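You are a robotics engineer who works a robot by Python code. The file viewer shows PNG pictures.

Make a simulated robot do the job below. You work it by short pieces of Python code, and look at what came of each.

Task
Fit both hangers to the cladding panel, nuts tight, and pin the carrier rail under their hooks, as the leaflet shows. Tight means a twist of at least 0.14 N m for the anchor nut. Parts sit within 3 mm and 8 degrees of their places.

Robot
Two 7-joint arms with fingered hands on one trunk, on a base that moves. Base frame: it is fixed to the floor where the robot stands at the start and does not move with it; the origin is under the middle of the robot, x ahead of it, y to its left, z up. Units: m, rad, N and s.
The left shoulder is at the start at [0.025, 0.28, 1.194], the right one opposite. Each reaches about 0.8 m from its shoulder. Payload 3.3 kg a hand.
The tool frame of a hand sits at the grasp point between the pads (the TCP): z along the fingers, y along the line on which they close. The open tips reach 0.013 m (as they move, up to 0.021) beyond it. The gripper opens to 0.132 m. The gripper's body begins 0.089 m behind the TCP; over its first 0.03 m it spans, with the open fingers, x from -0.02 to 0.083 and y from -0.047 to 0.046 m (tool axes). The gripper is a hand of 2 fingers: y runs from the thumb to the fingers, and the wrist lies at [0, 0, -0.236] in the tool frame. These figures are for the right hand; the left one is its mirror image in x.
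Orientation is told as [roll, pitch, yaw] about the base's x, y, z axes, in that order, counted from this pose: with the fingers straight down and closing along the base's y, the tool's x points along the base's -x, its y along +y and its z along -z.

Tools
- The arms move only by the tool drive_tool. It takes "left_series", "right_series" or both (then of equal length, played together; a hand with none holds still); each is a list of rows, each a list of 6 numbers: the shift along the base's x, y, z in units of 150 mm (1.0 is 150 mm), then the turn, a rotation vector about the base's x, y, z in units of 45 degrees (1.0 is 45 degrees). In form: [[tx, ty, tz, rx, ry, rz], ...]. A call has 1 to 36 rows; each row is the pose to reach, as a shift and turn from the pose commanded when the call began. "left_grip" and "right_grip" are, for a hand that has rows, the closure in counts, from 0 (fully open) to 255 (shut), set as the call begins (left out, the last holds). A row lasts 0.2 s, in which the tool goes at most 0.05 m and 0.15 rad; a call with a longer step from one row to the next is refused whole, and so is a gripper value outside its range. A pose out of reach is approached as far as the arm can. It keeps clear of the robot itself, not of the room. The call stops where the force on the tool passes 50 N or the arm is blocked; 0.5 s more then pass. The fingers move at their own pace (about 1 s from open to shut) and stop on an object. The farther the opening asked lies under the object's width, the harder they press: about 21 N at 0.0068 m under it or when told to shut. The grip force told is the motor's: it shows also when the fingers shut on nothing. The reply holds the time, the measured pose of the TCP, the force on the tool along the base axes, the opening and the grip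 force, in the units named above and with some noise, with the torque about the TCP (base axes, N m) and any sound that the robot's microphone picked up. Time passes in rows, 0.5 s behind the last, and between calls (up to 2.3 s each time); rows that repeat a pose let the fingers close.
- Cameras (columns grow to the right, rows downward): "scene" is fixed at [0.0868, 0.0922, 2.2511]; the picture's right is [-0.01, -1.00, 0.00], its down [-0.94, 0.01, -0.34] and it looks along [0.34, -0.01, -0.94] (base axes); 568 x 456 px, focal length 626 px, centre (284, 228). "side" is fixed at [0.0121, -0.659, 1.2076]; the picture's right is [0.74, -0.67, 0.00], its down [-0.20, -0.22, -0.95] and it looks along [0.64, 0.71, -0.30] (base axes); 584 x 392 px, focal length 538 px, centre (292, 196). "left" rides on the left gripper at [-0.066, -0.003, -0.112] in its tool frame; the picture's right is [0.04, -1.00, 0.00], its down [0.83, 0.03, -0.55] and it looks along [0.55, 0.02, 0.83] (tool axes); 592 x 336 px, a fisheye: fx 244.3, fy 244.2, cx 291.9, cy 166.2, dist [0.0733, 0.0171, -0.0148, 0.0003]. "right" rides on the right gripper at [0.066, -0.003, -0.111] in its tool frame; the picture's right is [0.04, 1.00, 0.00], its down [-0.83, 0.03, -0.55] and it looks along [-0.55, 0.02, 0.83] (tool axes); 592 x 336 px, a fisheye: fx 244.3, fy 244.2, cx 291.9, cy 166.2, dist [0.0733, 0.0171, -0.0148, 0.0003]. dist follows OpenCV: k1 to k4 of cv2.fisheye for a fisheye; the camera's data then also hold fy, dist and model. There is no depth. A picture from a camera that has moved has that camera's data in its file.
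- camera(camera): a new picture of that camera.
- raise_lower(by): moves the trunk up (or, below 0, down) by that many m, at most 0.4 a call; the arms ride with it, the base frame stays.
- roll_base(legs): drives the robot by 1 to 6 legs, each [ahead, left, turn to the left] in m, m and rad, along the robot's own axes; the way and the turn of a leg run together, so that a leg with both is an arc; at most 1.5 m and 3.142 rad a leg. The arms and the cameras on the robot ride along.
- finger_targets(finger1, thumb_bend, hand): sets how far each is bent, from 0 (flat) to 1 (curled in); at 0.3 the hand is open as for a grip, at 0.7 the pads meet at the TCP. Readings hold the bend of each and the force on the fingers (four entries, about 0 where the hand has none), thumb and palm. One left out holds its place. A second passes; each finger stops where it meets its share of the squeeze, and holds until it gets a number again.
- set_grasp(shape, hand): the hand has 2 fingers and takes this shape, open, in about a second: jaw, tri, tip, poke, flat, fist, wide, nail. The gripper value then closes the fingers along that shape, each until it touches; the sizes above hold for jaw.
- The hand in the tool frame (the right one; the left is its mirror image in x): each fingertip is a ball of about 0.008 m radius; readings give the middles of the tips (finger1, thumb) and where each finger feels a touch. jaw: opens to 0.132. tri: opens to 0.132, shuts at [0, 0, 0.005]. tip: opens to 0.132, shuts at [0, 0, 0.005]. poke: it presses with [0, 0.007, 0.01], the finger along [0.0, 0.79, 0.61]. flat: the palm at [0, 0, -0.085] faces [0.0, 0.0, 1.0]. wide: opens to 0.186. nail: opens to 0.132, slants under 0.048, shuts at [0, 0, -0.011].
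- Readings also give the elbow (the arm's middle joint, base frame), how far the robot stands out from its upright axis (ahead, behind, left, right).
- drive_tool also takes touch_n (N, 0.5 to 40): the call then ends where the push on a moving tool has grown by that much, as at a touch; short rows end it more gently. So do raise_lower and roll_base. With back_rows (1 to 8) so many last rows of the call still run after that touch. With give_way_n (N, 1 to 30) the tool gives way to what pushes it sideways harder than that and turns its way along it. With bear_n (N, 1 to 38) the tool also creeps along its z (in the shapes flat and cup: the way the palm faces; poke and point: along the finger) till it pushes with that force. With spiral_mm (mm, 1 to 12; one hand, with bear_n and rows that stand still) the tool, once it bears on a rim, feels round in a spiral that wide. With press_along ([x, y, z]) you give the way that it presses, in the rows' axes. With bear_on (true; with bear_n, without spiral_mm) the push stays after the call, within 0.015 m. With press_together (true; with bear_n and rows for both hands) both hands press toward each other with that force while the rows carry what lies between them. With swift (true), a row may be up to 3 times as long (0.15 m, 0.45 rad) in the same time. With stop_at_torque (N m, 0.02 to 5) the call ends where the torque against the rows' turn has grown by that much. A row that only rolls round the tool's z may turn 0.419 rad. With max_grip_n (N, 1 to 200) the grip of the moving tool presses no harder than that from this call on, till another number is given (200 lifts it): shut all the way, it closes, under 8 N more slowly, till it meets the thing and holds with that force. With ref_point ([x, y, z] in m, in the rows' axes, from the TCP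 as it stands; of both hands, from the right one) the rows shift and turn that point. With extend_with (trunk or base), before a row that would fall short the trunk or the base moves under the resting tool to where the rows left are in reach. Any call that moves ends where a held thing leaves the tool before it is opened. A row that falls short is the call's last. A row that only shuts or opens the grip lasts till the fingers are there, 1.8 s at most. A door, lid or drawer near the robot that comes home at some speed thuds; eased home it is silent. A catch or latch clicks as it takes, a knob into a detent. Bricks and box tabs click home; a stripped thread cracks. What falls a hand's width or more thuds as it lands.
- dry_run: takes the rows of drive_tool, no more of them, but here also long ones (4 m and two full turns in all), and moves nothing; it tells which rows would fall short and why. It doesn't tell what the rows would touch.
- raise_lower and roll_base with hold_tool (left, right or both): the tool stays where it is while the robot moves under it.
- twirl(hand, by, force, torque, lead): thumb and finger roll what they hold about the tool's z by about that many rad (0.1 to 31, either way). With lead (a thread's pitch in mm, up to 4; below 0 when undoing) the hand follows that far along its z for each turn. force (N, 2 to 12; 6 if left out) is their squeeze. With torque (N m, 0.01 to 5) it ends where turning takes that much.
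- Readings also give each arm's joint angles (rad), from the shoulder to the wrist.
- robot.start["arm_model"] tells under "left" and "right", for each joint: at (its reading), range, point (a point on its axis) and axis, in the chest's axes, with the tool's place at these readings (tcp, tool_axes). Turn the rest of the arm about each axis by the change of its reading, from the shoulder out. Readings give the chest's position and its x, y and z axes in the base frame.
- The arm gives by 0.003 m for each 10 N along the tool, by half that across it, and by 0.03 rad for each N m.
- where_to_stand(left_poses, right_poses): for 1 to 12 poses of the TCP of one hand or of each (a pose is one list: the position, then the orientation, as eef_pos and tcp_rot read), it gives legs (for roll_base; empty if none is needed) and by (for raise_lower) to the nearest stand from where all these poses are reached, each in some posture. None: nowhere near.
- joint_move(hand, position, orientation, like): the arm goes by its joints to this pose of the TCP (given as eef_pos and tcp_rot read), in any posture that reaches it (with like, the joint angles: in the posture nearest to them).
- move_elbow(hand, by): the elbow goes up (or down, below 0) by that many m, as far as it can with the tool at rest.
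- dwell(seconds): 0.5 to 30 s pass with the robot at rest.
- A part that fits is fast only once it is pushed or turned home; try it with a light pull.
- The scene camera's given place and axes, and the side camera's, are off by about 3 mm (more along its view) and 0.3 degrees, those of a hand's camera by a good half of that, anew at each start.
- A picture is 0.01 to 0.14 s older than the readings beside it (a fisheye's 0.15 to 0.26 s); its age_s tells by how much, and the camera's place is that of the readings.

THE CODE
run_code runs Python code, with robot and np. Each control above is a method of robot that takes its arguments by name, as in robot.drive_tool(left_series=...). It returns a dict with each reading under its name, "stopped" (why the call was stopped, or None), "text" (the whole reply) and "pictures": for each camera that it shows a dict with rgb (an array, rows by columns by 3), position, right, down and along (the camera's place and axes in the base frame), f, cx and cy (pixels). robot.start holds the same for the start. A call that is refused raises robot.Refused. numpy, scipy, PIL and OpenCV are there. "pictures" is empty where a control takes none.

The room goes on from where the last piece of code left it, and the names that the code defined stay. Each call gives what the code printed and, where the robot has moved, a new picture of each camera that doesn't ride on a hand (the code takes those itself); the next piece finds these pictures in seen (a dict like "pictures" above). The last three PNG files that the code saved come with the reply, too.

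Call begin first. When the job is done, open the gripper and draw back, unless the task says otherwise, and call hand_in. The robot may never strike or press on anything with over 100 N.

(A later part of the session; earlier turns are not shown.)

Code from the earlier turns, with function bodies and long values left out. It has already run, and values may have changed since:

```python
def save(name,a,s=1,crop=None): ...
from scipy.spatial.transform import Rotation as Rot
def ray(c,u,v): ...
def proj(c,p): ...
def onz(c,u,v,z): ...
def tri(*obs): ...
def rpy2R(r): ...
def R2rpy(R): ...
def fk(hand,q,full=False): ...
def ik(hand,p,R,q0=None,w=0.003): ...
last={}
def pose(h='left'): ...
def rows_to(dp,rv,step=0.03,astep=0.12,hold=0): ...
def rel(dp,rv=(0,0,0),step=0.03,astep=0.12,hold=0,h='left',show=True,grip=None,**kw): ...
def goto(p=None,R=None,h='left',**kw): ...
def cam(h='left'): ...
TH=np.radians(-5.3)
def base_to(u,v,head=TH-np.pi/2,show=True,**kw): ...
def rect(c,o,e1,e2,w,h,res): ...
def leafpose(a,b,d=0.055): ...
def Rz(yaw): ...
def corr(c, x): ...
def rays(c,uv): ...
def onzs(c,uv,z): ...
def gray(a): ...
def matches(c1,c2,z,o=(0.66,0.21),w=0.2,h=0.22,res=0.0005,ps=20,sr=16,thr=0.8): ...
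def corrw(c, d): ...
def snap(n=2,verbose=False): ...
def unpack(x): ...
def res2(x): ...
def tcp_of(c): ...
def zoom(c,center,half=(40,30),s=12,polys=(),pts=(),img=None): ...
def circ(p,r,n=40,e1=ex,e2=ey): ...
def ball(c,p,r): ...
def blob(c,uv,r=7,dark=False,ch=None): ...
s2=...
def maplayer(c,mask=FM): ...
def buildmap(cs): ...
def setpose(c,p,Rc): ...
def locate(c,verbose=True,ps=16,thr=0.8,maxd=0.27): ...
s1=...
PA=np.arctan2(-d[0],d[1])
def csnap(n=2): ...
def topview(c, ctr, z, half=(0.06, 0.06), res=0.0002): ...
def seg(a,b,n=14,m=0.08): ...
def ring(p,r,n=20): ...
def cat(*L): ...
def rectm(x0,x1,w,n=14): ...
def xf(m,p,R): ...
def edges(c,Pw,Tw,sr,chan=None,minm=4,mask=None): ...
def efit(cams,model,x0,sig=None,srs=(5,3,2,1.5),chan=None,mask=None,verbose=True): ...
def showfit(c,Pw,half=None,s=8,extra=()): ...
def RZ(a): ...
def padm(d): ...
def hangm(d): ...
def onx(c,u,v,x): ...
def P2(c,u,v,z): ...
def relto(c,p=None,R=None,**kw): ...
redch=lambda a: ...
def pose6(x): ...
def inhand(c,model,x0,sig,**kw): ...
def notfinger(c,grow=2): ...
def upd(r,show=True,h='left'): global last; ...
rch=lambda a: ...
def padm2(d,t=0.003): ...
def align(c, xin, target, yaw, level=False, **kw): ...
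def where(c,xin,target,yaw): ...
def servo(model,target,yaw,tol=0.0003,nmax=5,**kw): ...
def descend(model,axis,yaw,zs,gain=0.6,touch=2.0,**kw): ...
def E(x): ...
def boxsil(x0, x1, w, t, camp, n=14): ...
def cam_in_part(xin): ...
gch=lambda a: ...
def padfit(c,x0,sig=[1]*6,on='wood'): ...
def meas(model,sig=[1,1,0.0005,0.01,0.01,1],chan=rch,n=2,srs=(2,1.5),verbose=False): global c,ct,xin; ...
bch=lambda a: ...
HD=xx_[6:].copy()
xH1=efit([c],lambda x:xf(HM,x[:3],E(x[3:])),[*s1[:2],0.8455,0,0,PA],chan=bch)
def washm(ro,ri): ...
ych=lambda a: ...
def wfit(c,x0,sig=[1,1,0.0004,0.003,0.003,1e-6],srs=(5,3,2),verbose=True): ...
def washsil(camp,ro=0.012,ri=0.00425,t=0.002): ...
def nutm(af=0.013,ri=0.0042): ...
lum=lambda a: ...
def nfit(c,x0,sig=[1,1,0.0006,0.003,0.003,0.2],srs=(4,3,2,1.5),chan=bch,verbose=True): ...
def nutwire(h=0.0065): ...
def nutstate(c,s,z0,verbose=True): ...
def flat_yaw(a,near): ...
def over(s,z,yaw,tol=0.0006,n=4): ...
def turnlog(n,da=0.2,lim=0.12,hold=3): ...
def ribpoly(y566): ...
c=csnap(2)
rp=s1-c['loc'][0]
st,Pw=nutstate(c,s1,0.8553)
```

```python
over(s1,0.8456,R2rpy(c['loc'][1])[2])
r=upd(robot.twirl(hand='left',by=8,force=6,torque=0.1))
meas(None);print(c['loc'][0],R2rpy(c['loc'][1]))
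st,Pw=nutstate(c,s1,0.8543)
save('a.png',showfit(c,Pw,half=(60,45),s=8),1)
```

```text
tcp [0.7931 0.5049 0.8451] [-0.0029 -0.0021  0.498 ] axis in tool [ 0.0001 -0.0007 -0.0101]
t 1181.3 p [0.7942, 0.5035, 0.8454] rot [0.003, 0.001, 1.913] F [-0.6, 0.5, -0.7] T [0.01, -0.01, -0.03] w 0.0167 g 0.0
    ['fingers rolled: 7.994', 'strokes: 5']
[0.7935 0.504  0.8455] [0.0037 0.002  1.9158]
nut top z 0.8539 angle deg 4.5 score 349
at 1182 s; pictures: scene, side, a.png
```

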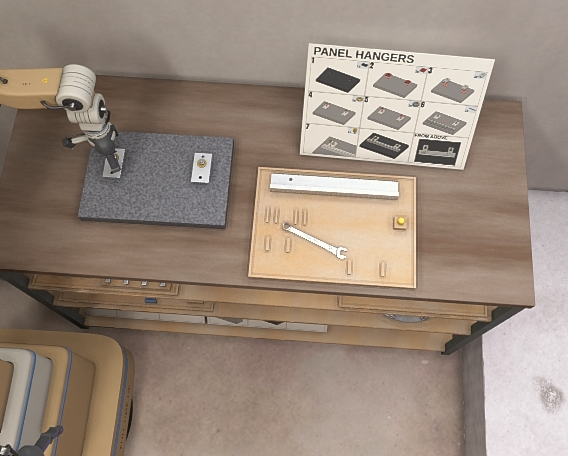

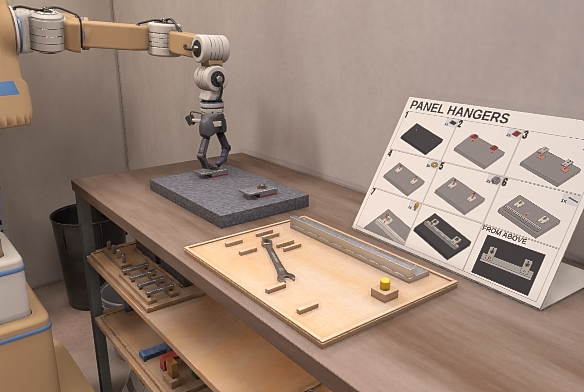

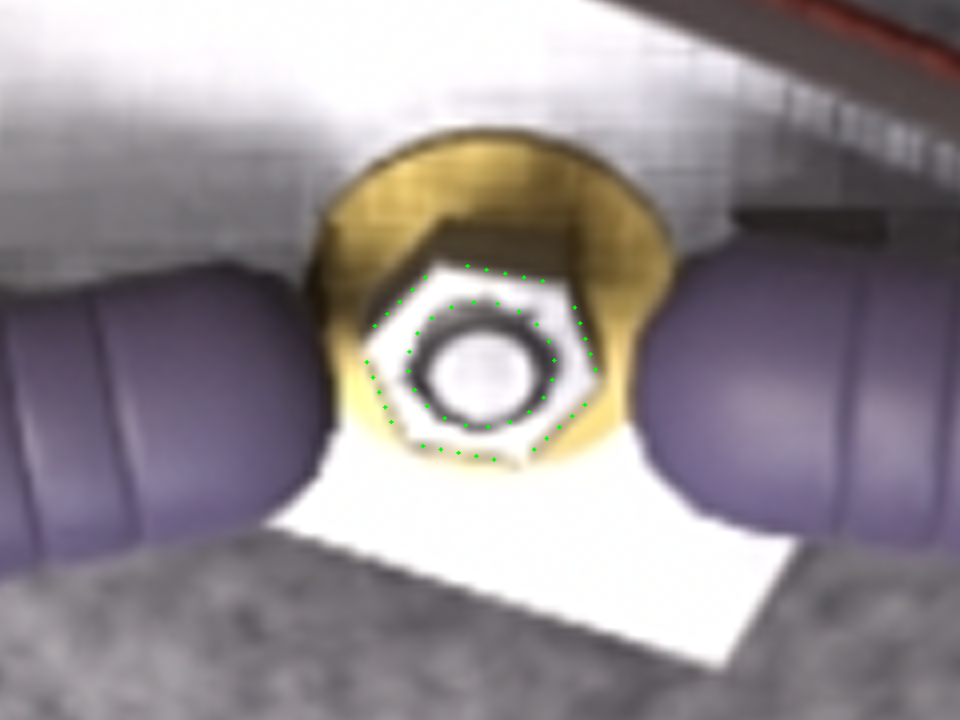

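```python
r=rel([0,0,0],hold=3,grip=215,show=False);meas(None)
st,Pw=nutstate(c,s1,0.854)
yw=flat_yaw(st[1],2.1);print(yw)
over(s1,0.8455,yw)
# torque bias with open fingers
b=[upd(robot.dwell(seconds=0.5),False)['left_ft_torque'][2] for i in range(8)];print('bias',np.mean(b),np.std(b))
r=rel([0,0,0],hold=6,grip=255,max_grip_n=20)
print(r['left_touch'],r['left_finger forces'])
turnlog(8,da=0.15,lim=0.13,hold=4)
```

```text
nut top z 0.854 angle deg 6.0 score 341
2.199114857512855
tcp [0.7927 0.5041 0.8457] [ 0.0041 -0.0031  2.1966] axis in tool [ 0.0002 -0.0005 -0.0095]
bias -0.0075000000000000015 0.03152380053229623
t 1195.9 p [0.7929, 0.5042, 0.8465] rot [0.004, -0.004, 2.197] F [-0.1, -1.5, 2.8] T [-0.01, -0.02, 0.0] w 0.0078 g 19.9
[[-0.0012, 0.0057, -0.0055], [0.0008, -0.0072, -0.0064]] [16.5, 0.0, 0.1, 0.0, 15.9, 0.0]
[-0.001, -0.003, 2.05] [-0.02, 0.0, 0.06] [0.2, -2.5, 2.7] 0.0078 20.0 [17.0, 0.0, 0.1, 0.0, 16.1, 0.0]
[0.001, -0.003, 1.901] [0.03, 0.0, 0.06] [2.2, -0.2, 2.7] 0.0077 19.6 [16.2, 0.1, 0.1, 0.0, 18.8, 0.0]
[-0.001, -0.004, 1.754] [0.02, 0.01, 0.02] [1.6, 2.0, 4.1] 0.0077 19.8 [16.2, 0.0, 0.0, 0.1, 19.2, 0.0]
[-0.001, -0.004, 1.602] [-0.01, 0.0, 0.08] [-0.3, 2.5, 4.1] 0.0077 19.5 [17.3, 0.0, 0.1, 0.0, 17.7, 0.0]
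[0.002, -0.002, 1.454] [-0.04, 0.02, 0.06] [-0.8, 1.5, 3.7] 0.0077 20.5 [17.7, 0.1, 0.0, 0.0, 17.2, 0.0]
[-0.001, -0.002, 1.306] [0.02, -0.01, 0.11] [2.6, 2.6, 2.9] 0.0071 19.8 [16.2, 0.0, 0.1, 0.0, 18.7, 0.0]
[0.001, 0.002, 1.156] [-0.04, 0.02, 0.13] [-0.2, 1.0, 2.8] 0.0071 20.0 [17.3, 0.0, 0.0, 0.0, 18.1, 0.1]
[0.001, 0.003, 1.001] [-0.03, 0.02, 0.14] [0.7, 1.3, 3.2] 0.007 20.6 [17.4, 0.0, 0.0, 0.0, 18.3, 0.0]
at 1208 s; pictures: scene, side
```

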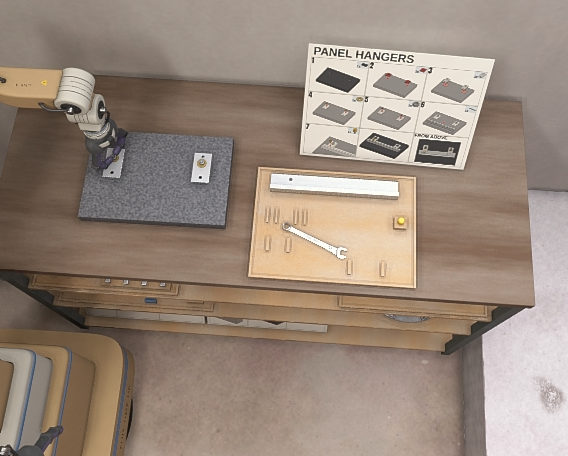

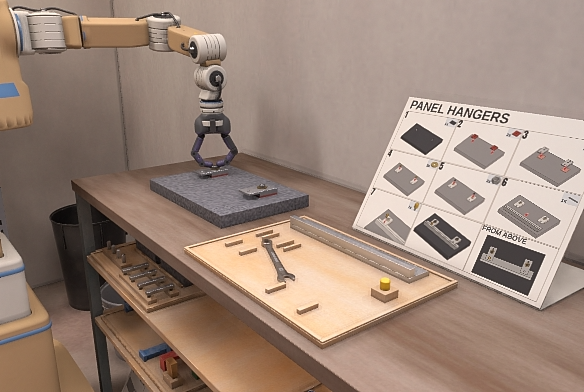

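```python
def tq(n=6):
    b=[upd(robot.dwell(seconds=0.5),False)['left_ft_torque'][2] for i in range(n)];return np.mean(b)
meas(None);st,Pw=nutstate(c,s1,0.8539);print('tool deg',np.degrees(R2rpy(c['loc'][1])[2])%60,'T',tq())
for k in range(3):
    r=rel([0,0,0],[0,0,-0.12],astep=0.04,hold=1,show=False)
    T=tq();meas(None);st,Pw=nutstate(c,s1,0.8539)
    print('tool deg',round(np.degrees(R2rpy(c['loc'][1])[2])%60,1),'T',round(T,3),last['left_width'],last['left_wrist_force'])
    if T>0.19: break
save('a.png',showfit(c,Pw,half=(60,45),s=8),1)
```

```text
nut top z 0.8539 angle deg 55.5 score 201
tool deg 57.496235972009174 T 0.1566666666666667
nut top z 0.8539 angle deg 49.5 score 206
tool deg 50.7 T 0.168 0.0071 [0.2, 3.6, 3.7]
nut top z 0.8537 angle deg 45.0 score 217
tool deg 44.0 T 0.2 0.0071 [2.9, 3.0, 3.2]
at 1222 s; pictures: scene, side, a.png
```

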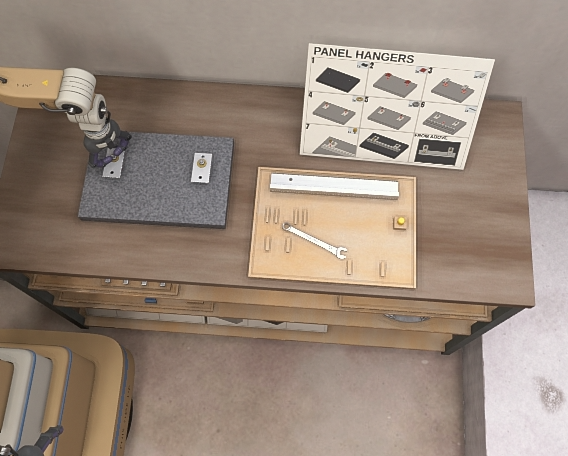

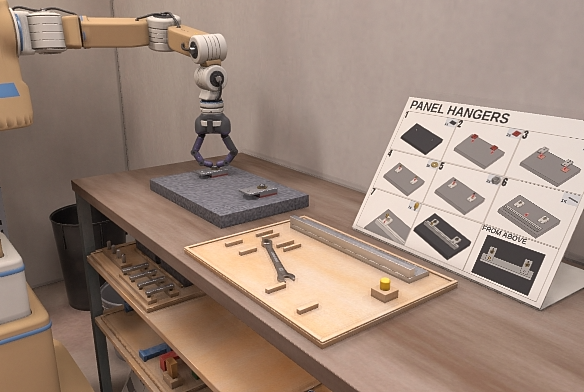

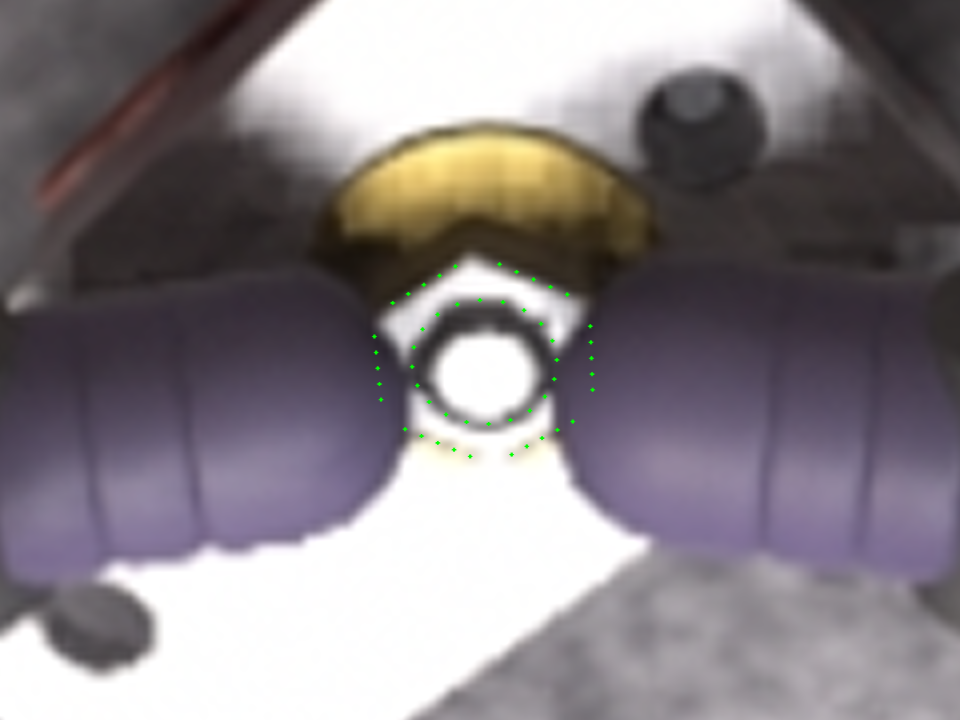

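```python
r=rel([0.0003,0.0005,0.0007],hold=3)
print(last['left_mean force'],tq())
for k in range(2):
    r=rel([0,0,0],[0,0,-0.1],astep=0.04,hold=1,show=False)
    T=tq(8);meas(None);st,Pw=nutstate(c,s1,0.8539)
    print('tool deg',round(np.degrees(R2rpy(c['loc'][1])[2])%60,1),'T',round(T,3),last['left_width'],last['left_mean force'],c['loc'][0])
    if T>0.21: break
save('a.png',showfit(c,Pw,half=(60,45),s=8),1)
```

```text
t 1222.8 p [0.792, 0.5046, 0.8464] rot [0.005, 0.001, 0.765] F [2.9, 0.1, 0.4] T [-0.01, -0.01, 0.16] w 0.0069 g 19.7
[2.83, 0.62, 0.82] 0.16833333333333333
nut top z 0.8537 angle deg 40.5 score 231
tool deg 38.3 T 0.155 0.0065 [-0.92, 1.3, -0.41] [0.7923 0.5046 0.8472]
nut top z 0.8537 angle deg 52.5 score 267
tool deg 32.5 T 0.172 0.0064 [0.45, -1.49, 2.7] [0.7923 0.5048 0.8476]
at 1238 s; pictures: scene, side, a.png
```

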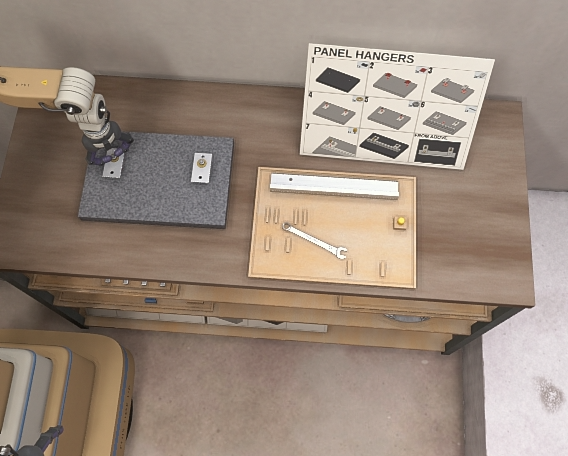

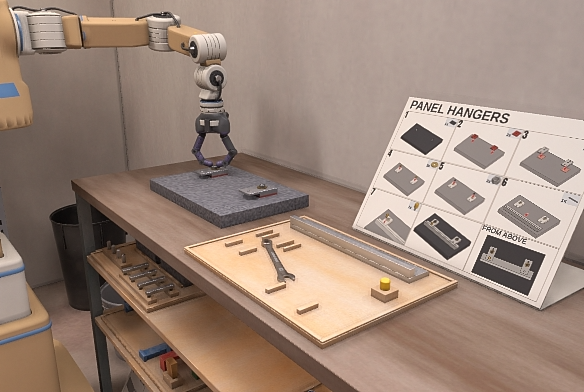

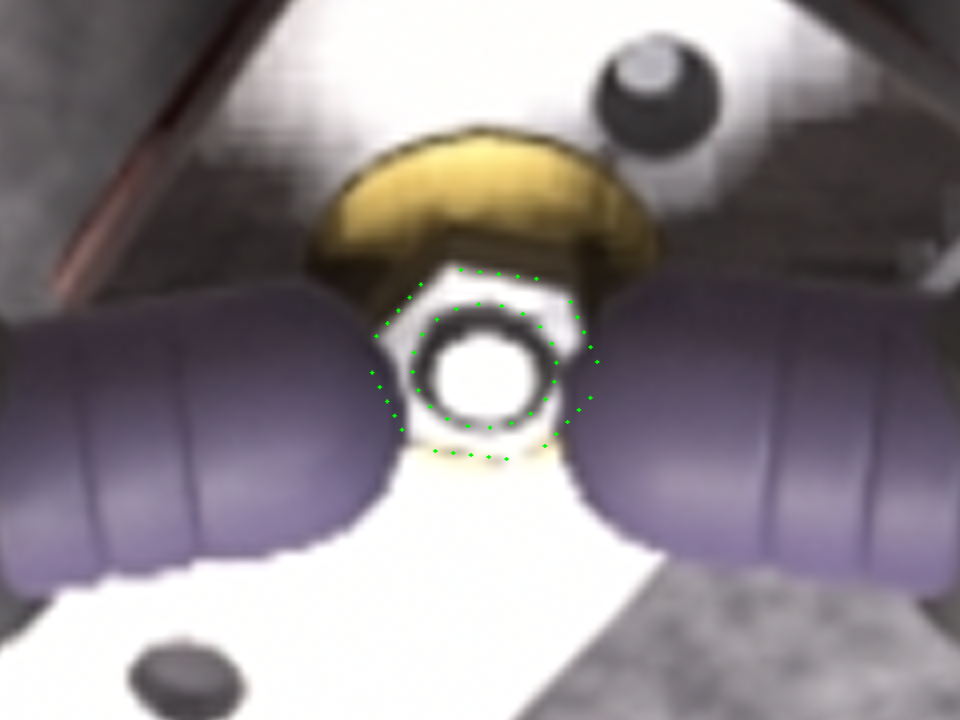

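```python
r=rel([0,0,0],hold=4,grip=215,max_grip_n=5,show=False);meas(None)
st,Pw=nutstate(c,s1,0.8538)
yw=flat_yaw(st[1],2.0)+0.03;print(yw)
over(s1,0.8453,yw)
st,Pw=nutstate(c,s1,0.8538)
print('bias',tq(10),last['left_mean force'])
save('a.png',showfit(c,Pw,half=(60,45),s=8),1)
```

```text
nut top z 0.8538 angle deg 48.0 score 316
1.914955592153876
tcp [0.7927 0.5048 0.8454] [-0.0061 -0.0033  1.9118] axis in tool [ 0.0007 -0.0005 -0.0098]
nut top z 0.8538 angle deg 49.5 score 331
bias 0.019 [-0.12, -0.16, -0.13]
at 1254 s; pictures: scene, side, a.png
```

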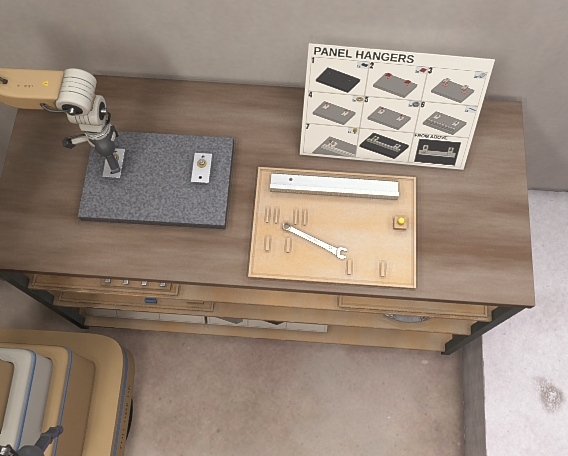

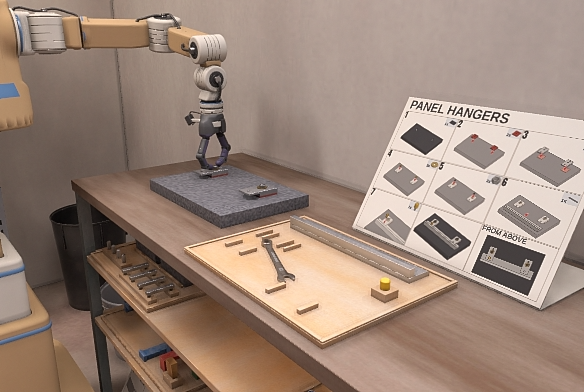

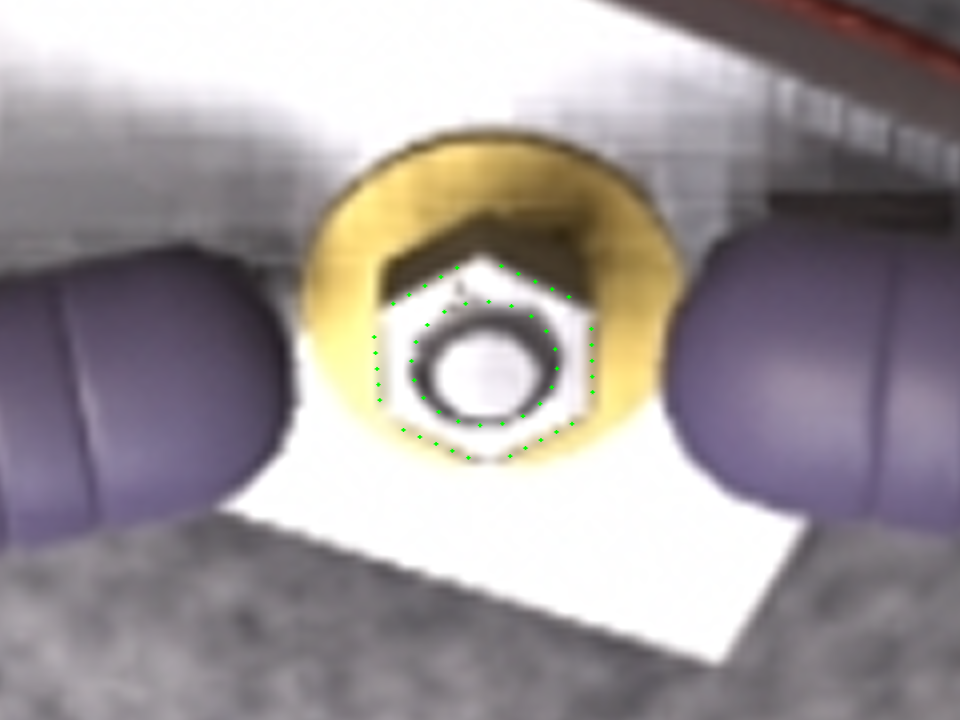

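```python
r=rel([0,0,0],hold=6,grip=255,max_grip_n=25)
print(r['left_touch'],r['left_finger forces'])
for k in range(5):
    r=rel([0,0,0],[0,0,-0.08],astep=0.04,hold=1,show=False)
    T=tq(8);meas(None);st,Pw=nutstate(c,s1,0.8539)
    print('tool deg',round(np.degrees(R2rpy(c['loc'][1])[2])%60,1),'T',round(T,3),last['left_width'],last['left_mean force'],c['loc'][0],last['left_grasp_force'])
    if T>0.225: break
save('a.png',showfit(c,Pw,half=(60,45),s=8),1)
```

```text
t 1256.1 p [0.7914, 0.5046, 0.8476] rot [-0.006, -0.004, 1.909] F [-0.6, 0.9, 1.8] T [-0.01, -0.02, -0.03] w 0.0066 g 21.6
[[0.0018, 0.0056, -0.005], [-0.0013, -0.007, -0.0052]] [17.2, 0.1, 0.0, 0.0, 18.1, 0.1]
nut top z 0.8537 angle deg 45.0 score 156
tool deg 45.2 T 0.145 0.0062 [-0.51, 2.55, 0.86] [0.7924 0.5045 0.8466] 20.7
nut top z 0.8537 angle deg 36.0 score 182
tool deg 40.7 T 0.2 0.0063 [-0.15, 2.11, 2.47] [0.7925 0.5045 0.8466] 21.0
nut top z 0.8537 angle deg 43.5 score 212
tool deg 36.0 T 0.174 0.0063 [-1.3, 1.51, 2.53] [0.7925 0.5041 0.8469] 20.6
nut top z 0.8537 angle deg 58.5 score 225
tool deg 31.5 T 0.167 0.0063 [-3.51, 1.76, 2.83] [0.7926 0.5036 0.8471] 21.7
nut top z 0.8535 angle deg 46.5 score 260
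tool deg 26.8 T 0.181 0.0068 [-0.28, 0.58, 5.3] [0.7923 0.5036 0.8471] 21.1
at 1285 s; pictures: scene, side, a.png
```

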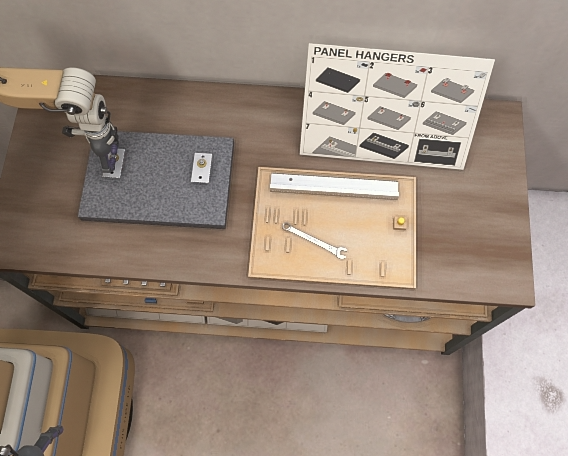

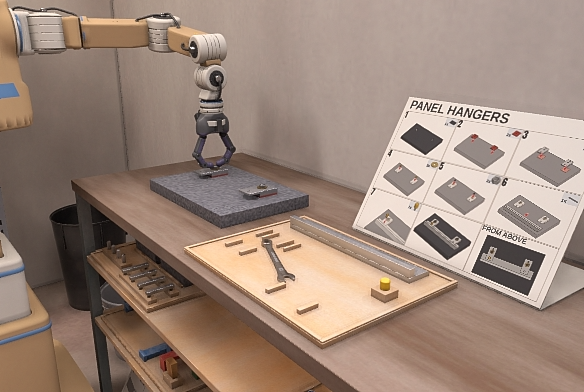

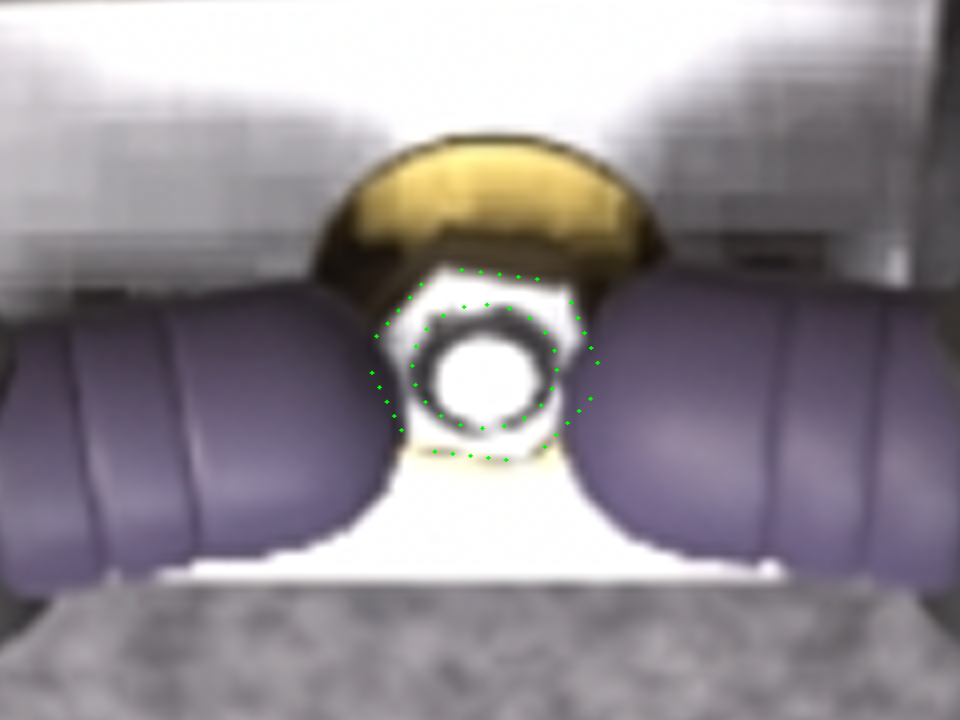

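```python
r=rel([0,0,0],hold=4,grip=215,max_grip_n=5,show=False);meas(None)
st,Pw=nutstate(c,s1,0.8538)
print('bias',tq(10))
r=rel([0,0,0.03],step=0.006,hold=1)
meas(None);st,Pw=nutstate(c,s1,0.8538)
save('a.png',showfit(c,Pw,half=(90,60),s=6),1)
save('b.png',c['rgb'],2)
```

```text
nut top z 0.8536 angle deg 46.5 score 316
bias 0.0019999999999999996
t 1297.4 p [0.7924, 0.5042, 0.8744] rot [0.001, -0.002, 1.514] F [-0.4, 1.2, -0.2] T [-0.13, 0.01, 0.02] w 0.0194 g 0.0
nut top z 0.8536 angle deg 45.0 score 271
at 1298 s; pictures: scene, side, a.png, b.png
```

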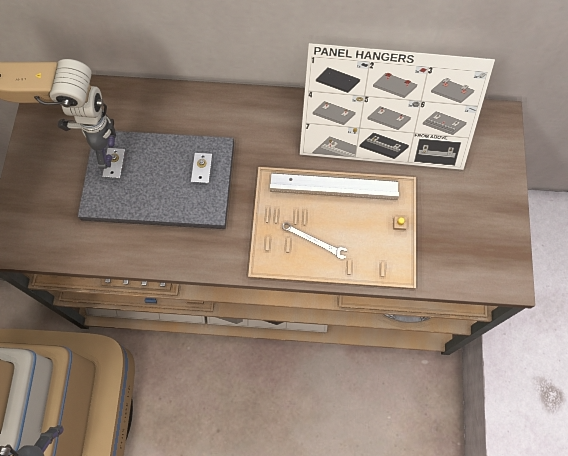

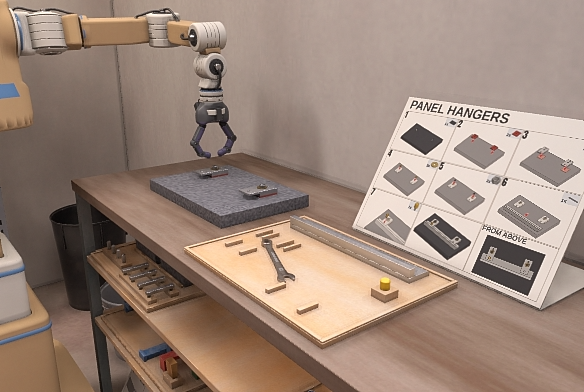

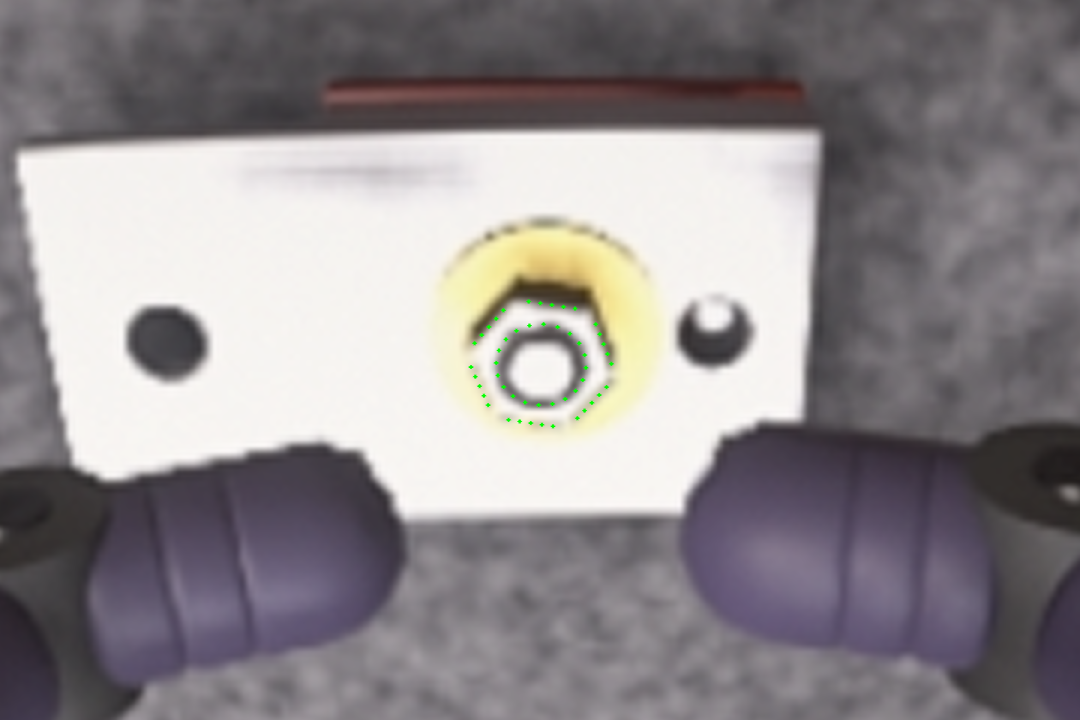

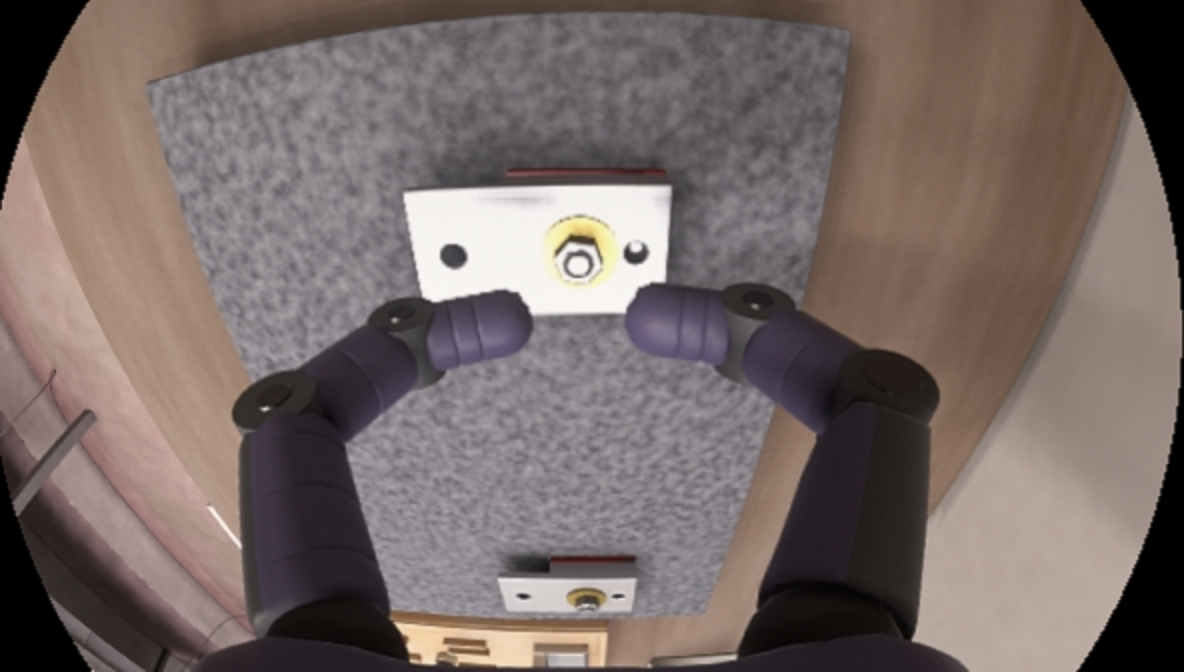

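```python
HM2=cat(rectm(-HD[0],HD[1],HD[2],18),ring((0.018,0,0),HD[4]),ring((-HD[5],0,0),HD[6]))
def hfit(cs,x0,sig=[1,1,0.0003,0.003,0.003,1]):
    return efit(cs,lambda x:xf(HM2,x[:3],Rot.from_euler('xyz',x[3:6]).as_matrix()),x0,sig=sig,srs=(3,2,1.5),chan=rch,mask=None)
cA=c
r=goto([s1[0]-0.045,s1[1]+0.002,0.885],Rz(PA+np.pi),step=0.01,astep=0.12,hold=1,grip=120)
meas(None);cB=c
for cs in ([cA],[cB],[cA,cB]):
    x=hfit(cs,xH1*[1,1,1,0,0,1])
Rm=Rot.from_euler('xyz',x[3:]).as_matrix();hole1=x[:3]+Rm@[-HD[5],0,0];print('hole',hole1)
xH1b=x
save('a.png',showfit(cB,xf(HM2,x[:3],Rm)[0],s=6),1)
save('b.png',cB['rgb'],2)
```

```text
t 1301.5 p [0.7496, 0.5069, 0.8856] rot [-0.007, 0.0, 3.062] F [0.1, 0.3, -0.8] T [-0.04, -0.01, 0.0] w 0.0702 g 0.0
fit n 97 / 112 med px 0.15 inl 0.97 [ 0.7931  0.5044  0.8467  0.0012  0.0014 -0.0847]
fit n 112 / 112 med px 0.16 inl 0.95 [ 0.7921  0.504   0.8469  0.0004 -0.0002 -0.0865]
fit n 209 / 224 med px 0.24 inl 0.86 [ 0.7928  0.504   0.846  -0.0012 -0.0065 -0.0836]
hole [0.754  0.5073 0.8457]
at 1303 s; pictures: scene, side, a.png, b.png
```

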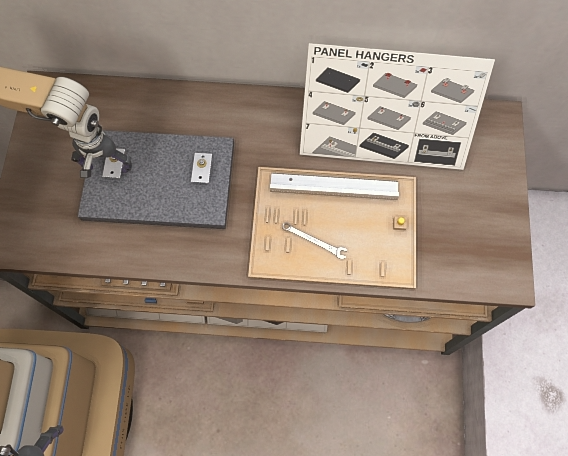

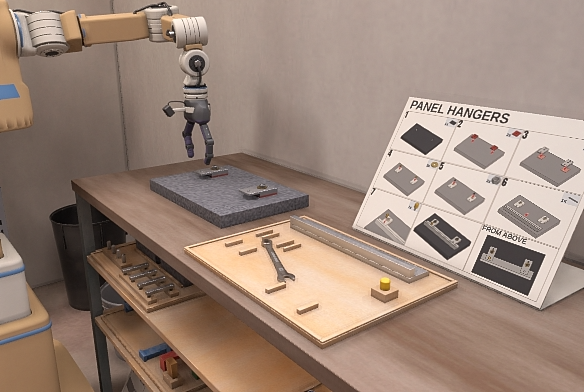

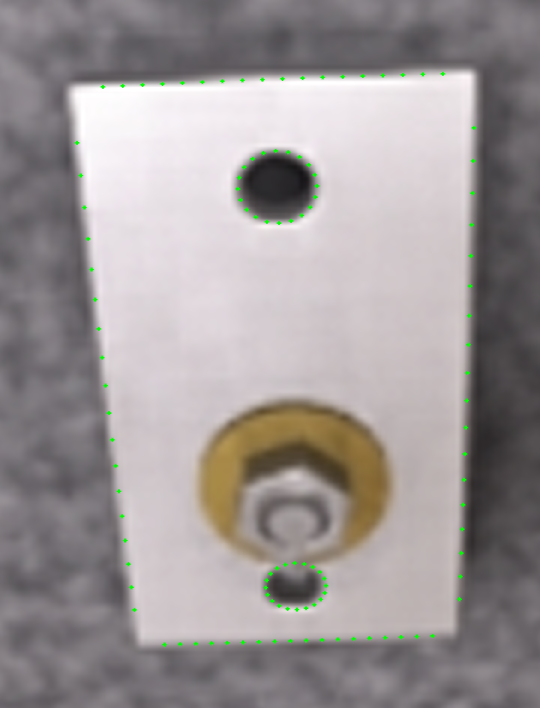

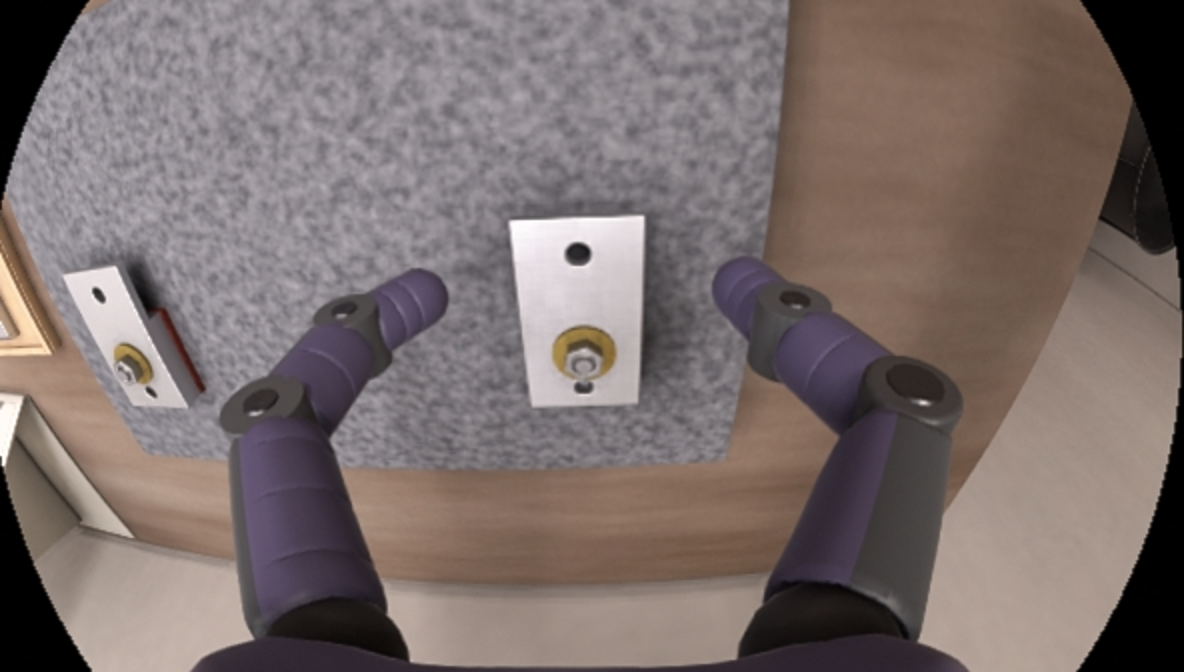

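```python
r=goto([s1[0]-0.045,s1[1]-0.02,0.885],Rz(PA+np.pi/2),step=0.01,astep=0.12,hold=1)
meas(None);cC=c
r=goto([s1[0]-0.05,s1[1]+0.002,0.885],Rz(PA),step=0.01,astep=0.12,hold=1)
meas(None);cD=c
for cs in ([cC],[cD],[cA,cB,cC,cD]):
    x=hfit(cs,np.r_[0.793,0.5042,0.8462,0,0,-0.084],sig=[1,1,0.001,0.003,0.003,1])
Rm=Rot.from_euler('xyz',x[3:]).as_matrix();hole1=x[:3]+Rm@[-HD[5],0,0];print('hole',hole1)
xH1b=x
xh=efit([cA,cB,cC,cD],lambda x:ring(x[:3],x[3],24),np.r_[hole1,0.0044],srs=(2,1.5),chan=rch)
save('a.png',np.hstack([showfit(cc,ring(xh[:3],xh[3],24)[0],half=(16,16),s=10) for cc in [cA,cB,cC,cD]]),1)
save('b.png',cD['rgb'],2)
```

```text
t 1305.7 p [0.7455, 0.4845, 0.8857] rot [0.002, 0.001, 1.486] F [0.1, 0.1, 0.2] T [-0.01, -0.03, 0.04] w 0.0702 g 0.1
t 1310.0 p [0.7445, 0.5068, 0.8849] rot [0.0, 0.005, -0.08] F [-0.5, -0.2, -0.3] T [0.0, 0.01, 0.01] w 0.0702 g 0.1
fit n 112 / 112 med px 0.13 inl 0.99 [ 0.7928  0.5041  0.8465  0.0059 -0.0004 -0.084 ]
fit n 90 / 112 med px 0.18 inl 0.97 [ 0.793   0.5037  0.8466  0.      0.0015 -0.0882]
fit n 413 / 448 med px 0.23 inl 0.9 [ 0.7928  0.504   0.846  -0.0051 -0.0043 -0.0847]
hole [0.754  0.5072 0.8458]
fit n 96 / 96 med px 0.09 inl 1.0 [0.754  0.5072 0.8456 0.0043]
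at 1311 s; pictures: scene, side, a.png, b.png
```

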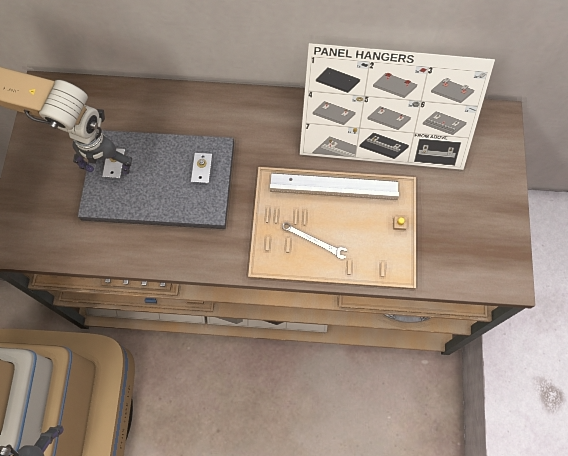

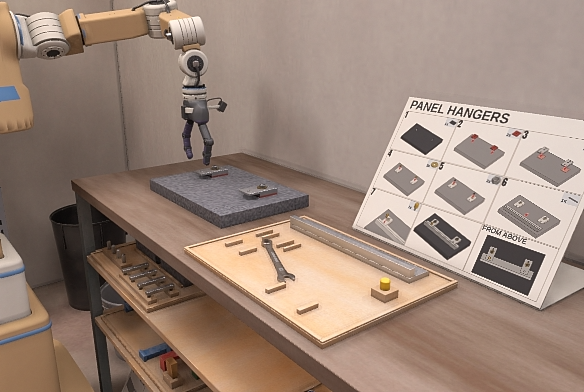

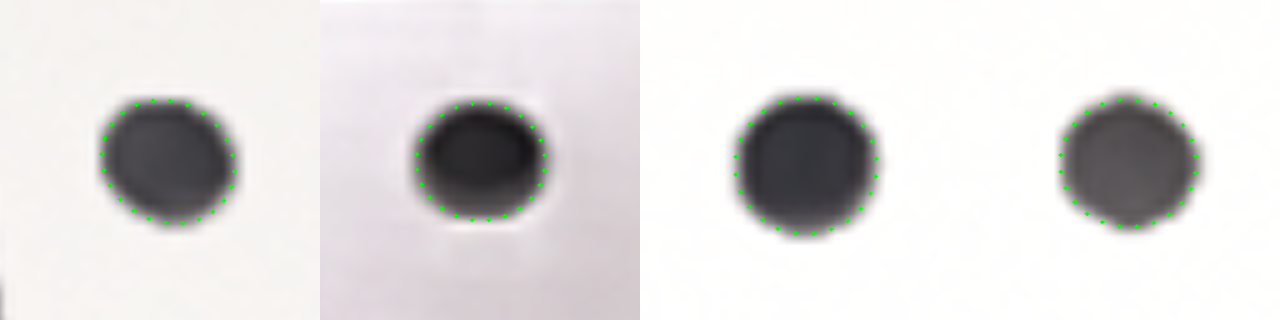

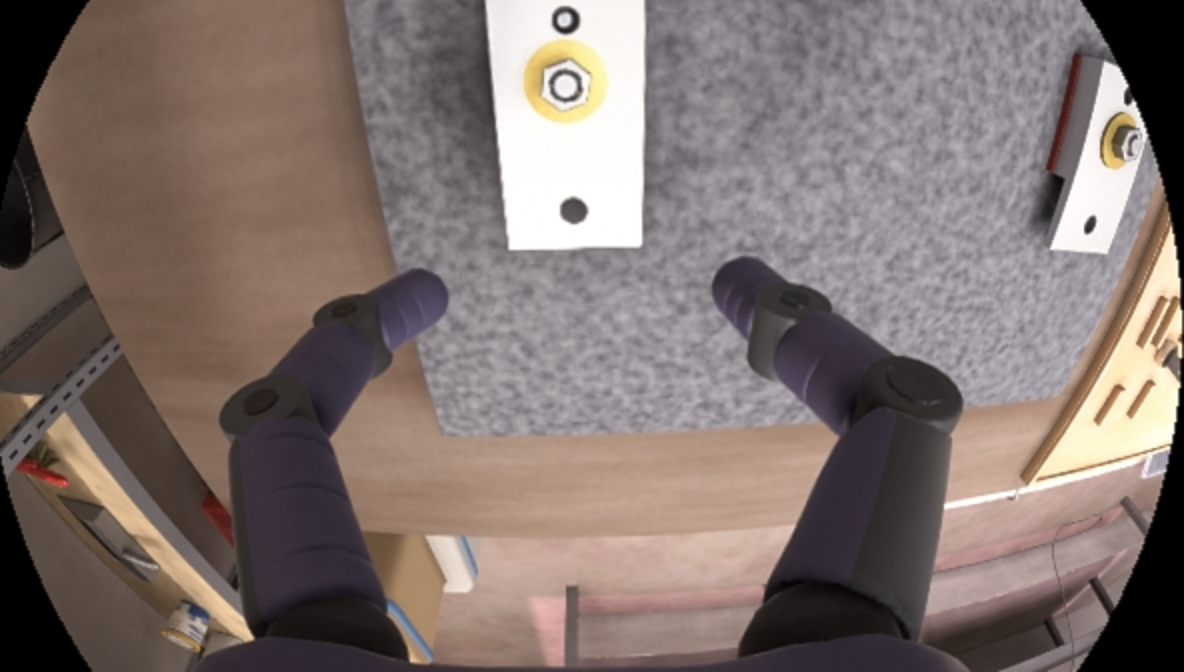

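```python
hole1=np.array([0.754,0.5072,0.8457])
base_to(0.155,0.68,show=False)
r=goto([s2[0]-0.05,s2[1]+0.002,0.885],Rz(PA),step=0.01,astep=0.12,hold=1)
meas(None);cE=c
r=goto([s2[0]-0.045,s2[1]+0.02,0.885],Rz(PA+np.pi/2),step=0.01,astep=0.12,hold=1)
meas(None);cF=c
for cs in ([cE],[cF],[cE,cF]):
    x=hfit(cs,np.r_[0.7757,0.284,0.8462,0,0,-0.084],sig=[1,1,0.001,0.003,0.003,1])
Rm=Rot.from_euler('xyz',x[3:]).as_matrix();hole2=x[:3]+Rm@[-HD[5],0,0];print('hole',hole2)
xH2b=x
st,Pw=nutstate(cF,s2,0.854)
save('a.png',showfit(cF,xf(HM2,x[:3],Rm)[0],s=8),1)
save('b.png',cF['rgb'],2)
```

```text
t 1314.5 p [0.7257, 0.2859, 0.8841] rot [0.004, -0.001, -0.081] F [1.3, 0.5, -0.4] T [0.01, -0.01, -0.01] w 0.0702 g 0.0
t 1318.7 p [0.7308, 0.3034, 0.8851] rot [-0.003, -0.007, 1.494] F [0.3, 0.0, -0.6] T [0.02, 0.02, -0.03] w 0.0702 g 0.2
fit n 84 / 112 med px 0.13 inl 1.0 [ 0.7762  0.2836  0.8473  0.0005  0.0006 -0.088 ]
fit n 87 / 112 med px 0.16 inl 0.97 [ 0.7757  0.2847  0.8473  0.0007 -0.0005 -0.0856]
fit n 174 / 224 med px 0.29 inl 0.78 [ 0.7757  0.2839  0.8459 -0.0106 -0.0003 -0.0853]
hole [0.737  0.2872 0.8459]
nut top z 0.8526 angle deg 48.0 score 146
at 1320 s; pictures: scene, side, a.png, b.png
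```

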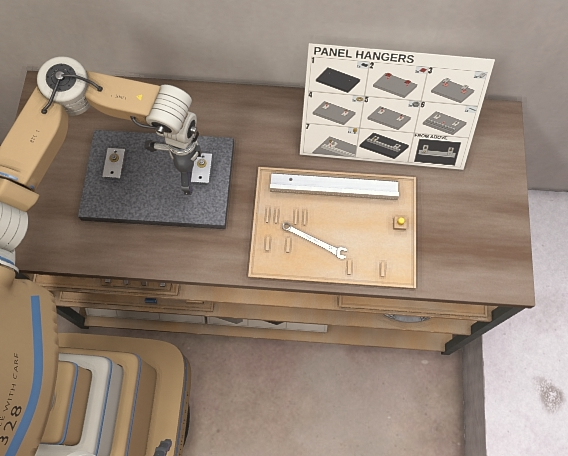

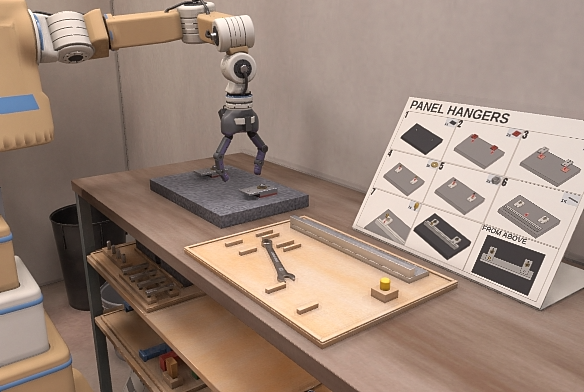

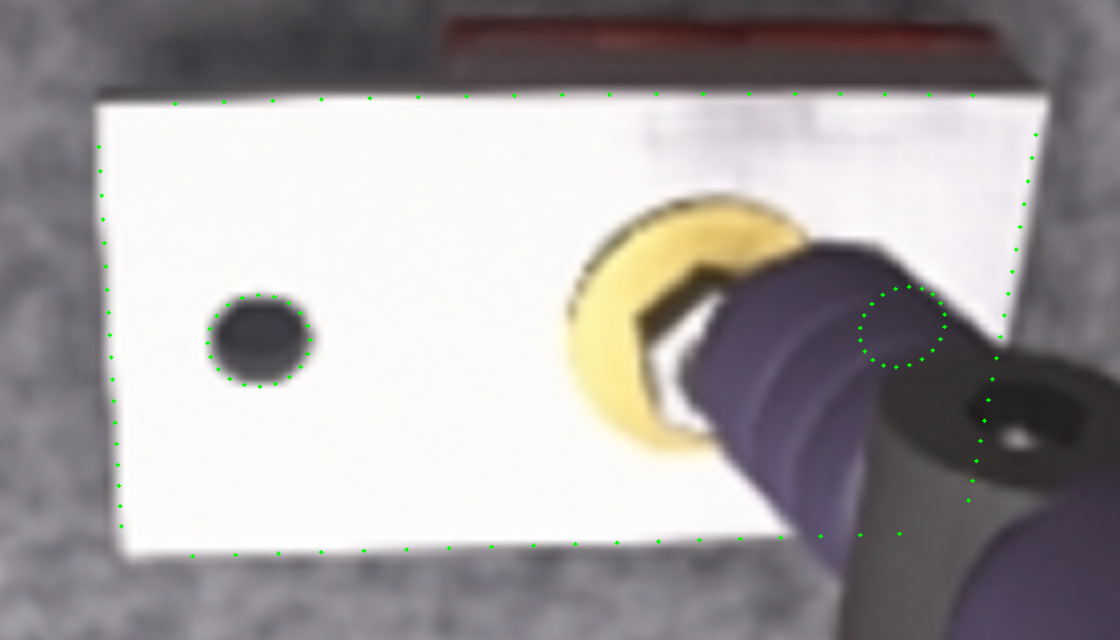

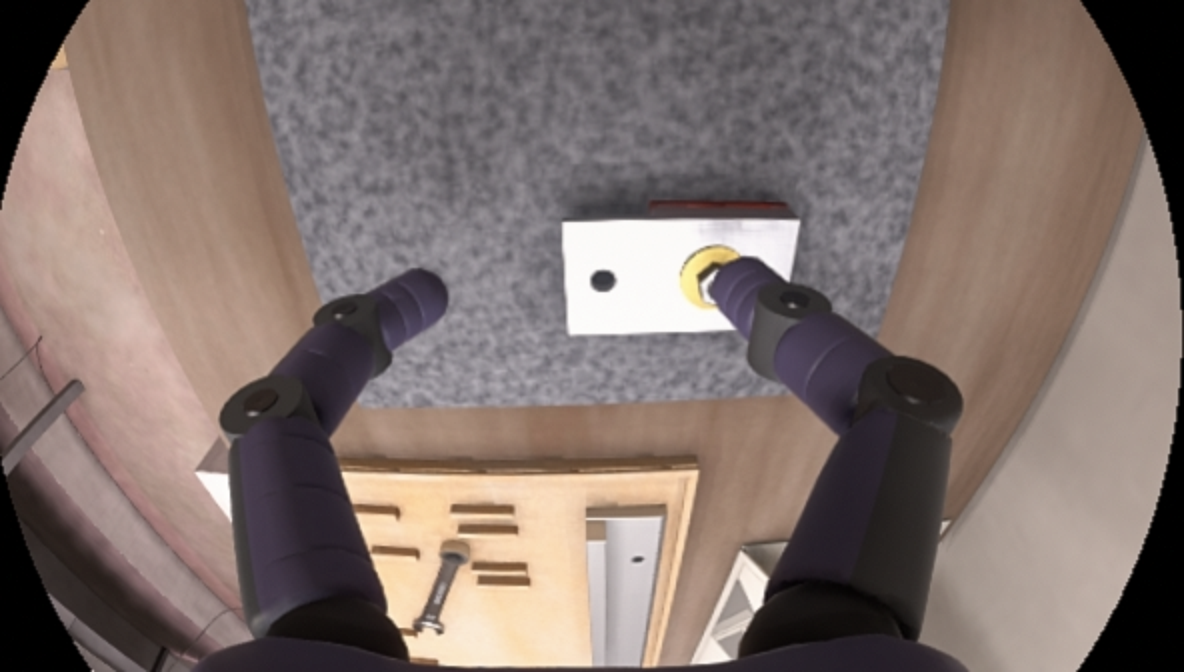

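```python
sc=seen['scene']
for uv in [(299,155),(463,170)]: print(onz(sc,*uv,0.80))
for uv in [(270,193),(398,199),(271,173),(399,181)]: print(onz(sc,*uv,0.815))
r=rel([-0.02,0,0.0],grip=200,hold=2,show=False)
base_to(0.155,0.50,show=False)
r=goto([0.725,0.135,0.875],Rz(TH+np.pi/2),step=0.012,hold=1)
R1=csnap(3)
r=goto([0.718,0.05,0.875],Rz(TH+np.pi/2),step=0.012,hold=1)
R2=csnap(3)
save('a.png',R1['rgb'],2);save('b.png',R2['rgb'],2)
```

```text
[0.8111 0.043  0.8   ]
[ 0.7625 -0.3741  0.8   ]
[0.6997 0.118  0.815 ]
[ 0.6789 -0.1992  0.815 ]
[0.7543 0.1151 0.815 ]
[ 0.7276 -0.2055  0.815 ]
t 1324.4 p [0.7254, 0.1379, 0.8764] rot [0.002, 0.003, 1.477] F [-0.1, 0.1, 0.3] T [0.04, 0.03, 0.01] w 0.0292 g 0.0
t 1327.4 p [0.7175, 0.0468, 0.8744] rot [-0.003, -0.004, 1.474] F [0.3, -0.8, 0.0] T [0.02, -0.02, -0.01] w 0.0292 g 0.1
at 1328 s; pictures: scene, side, a.png, b.png
```

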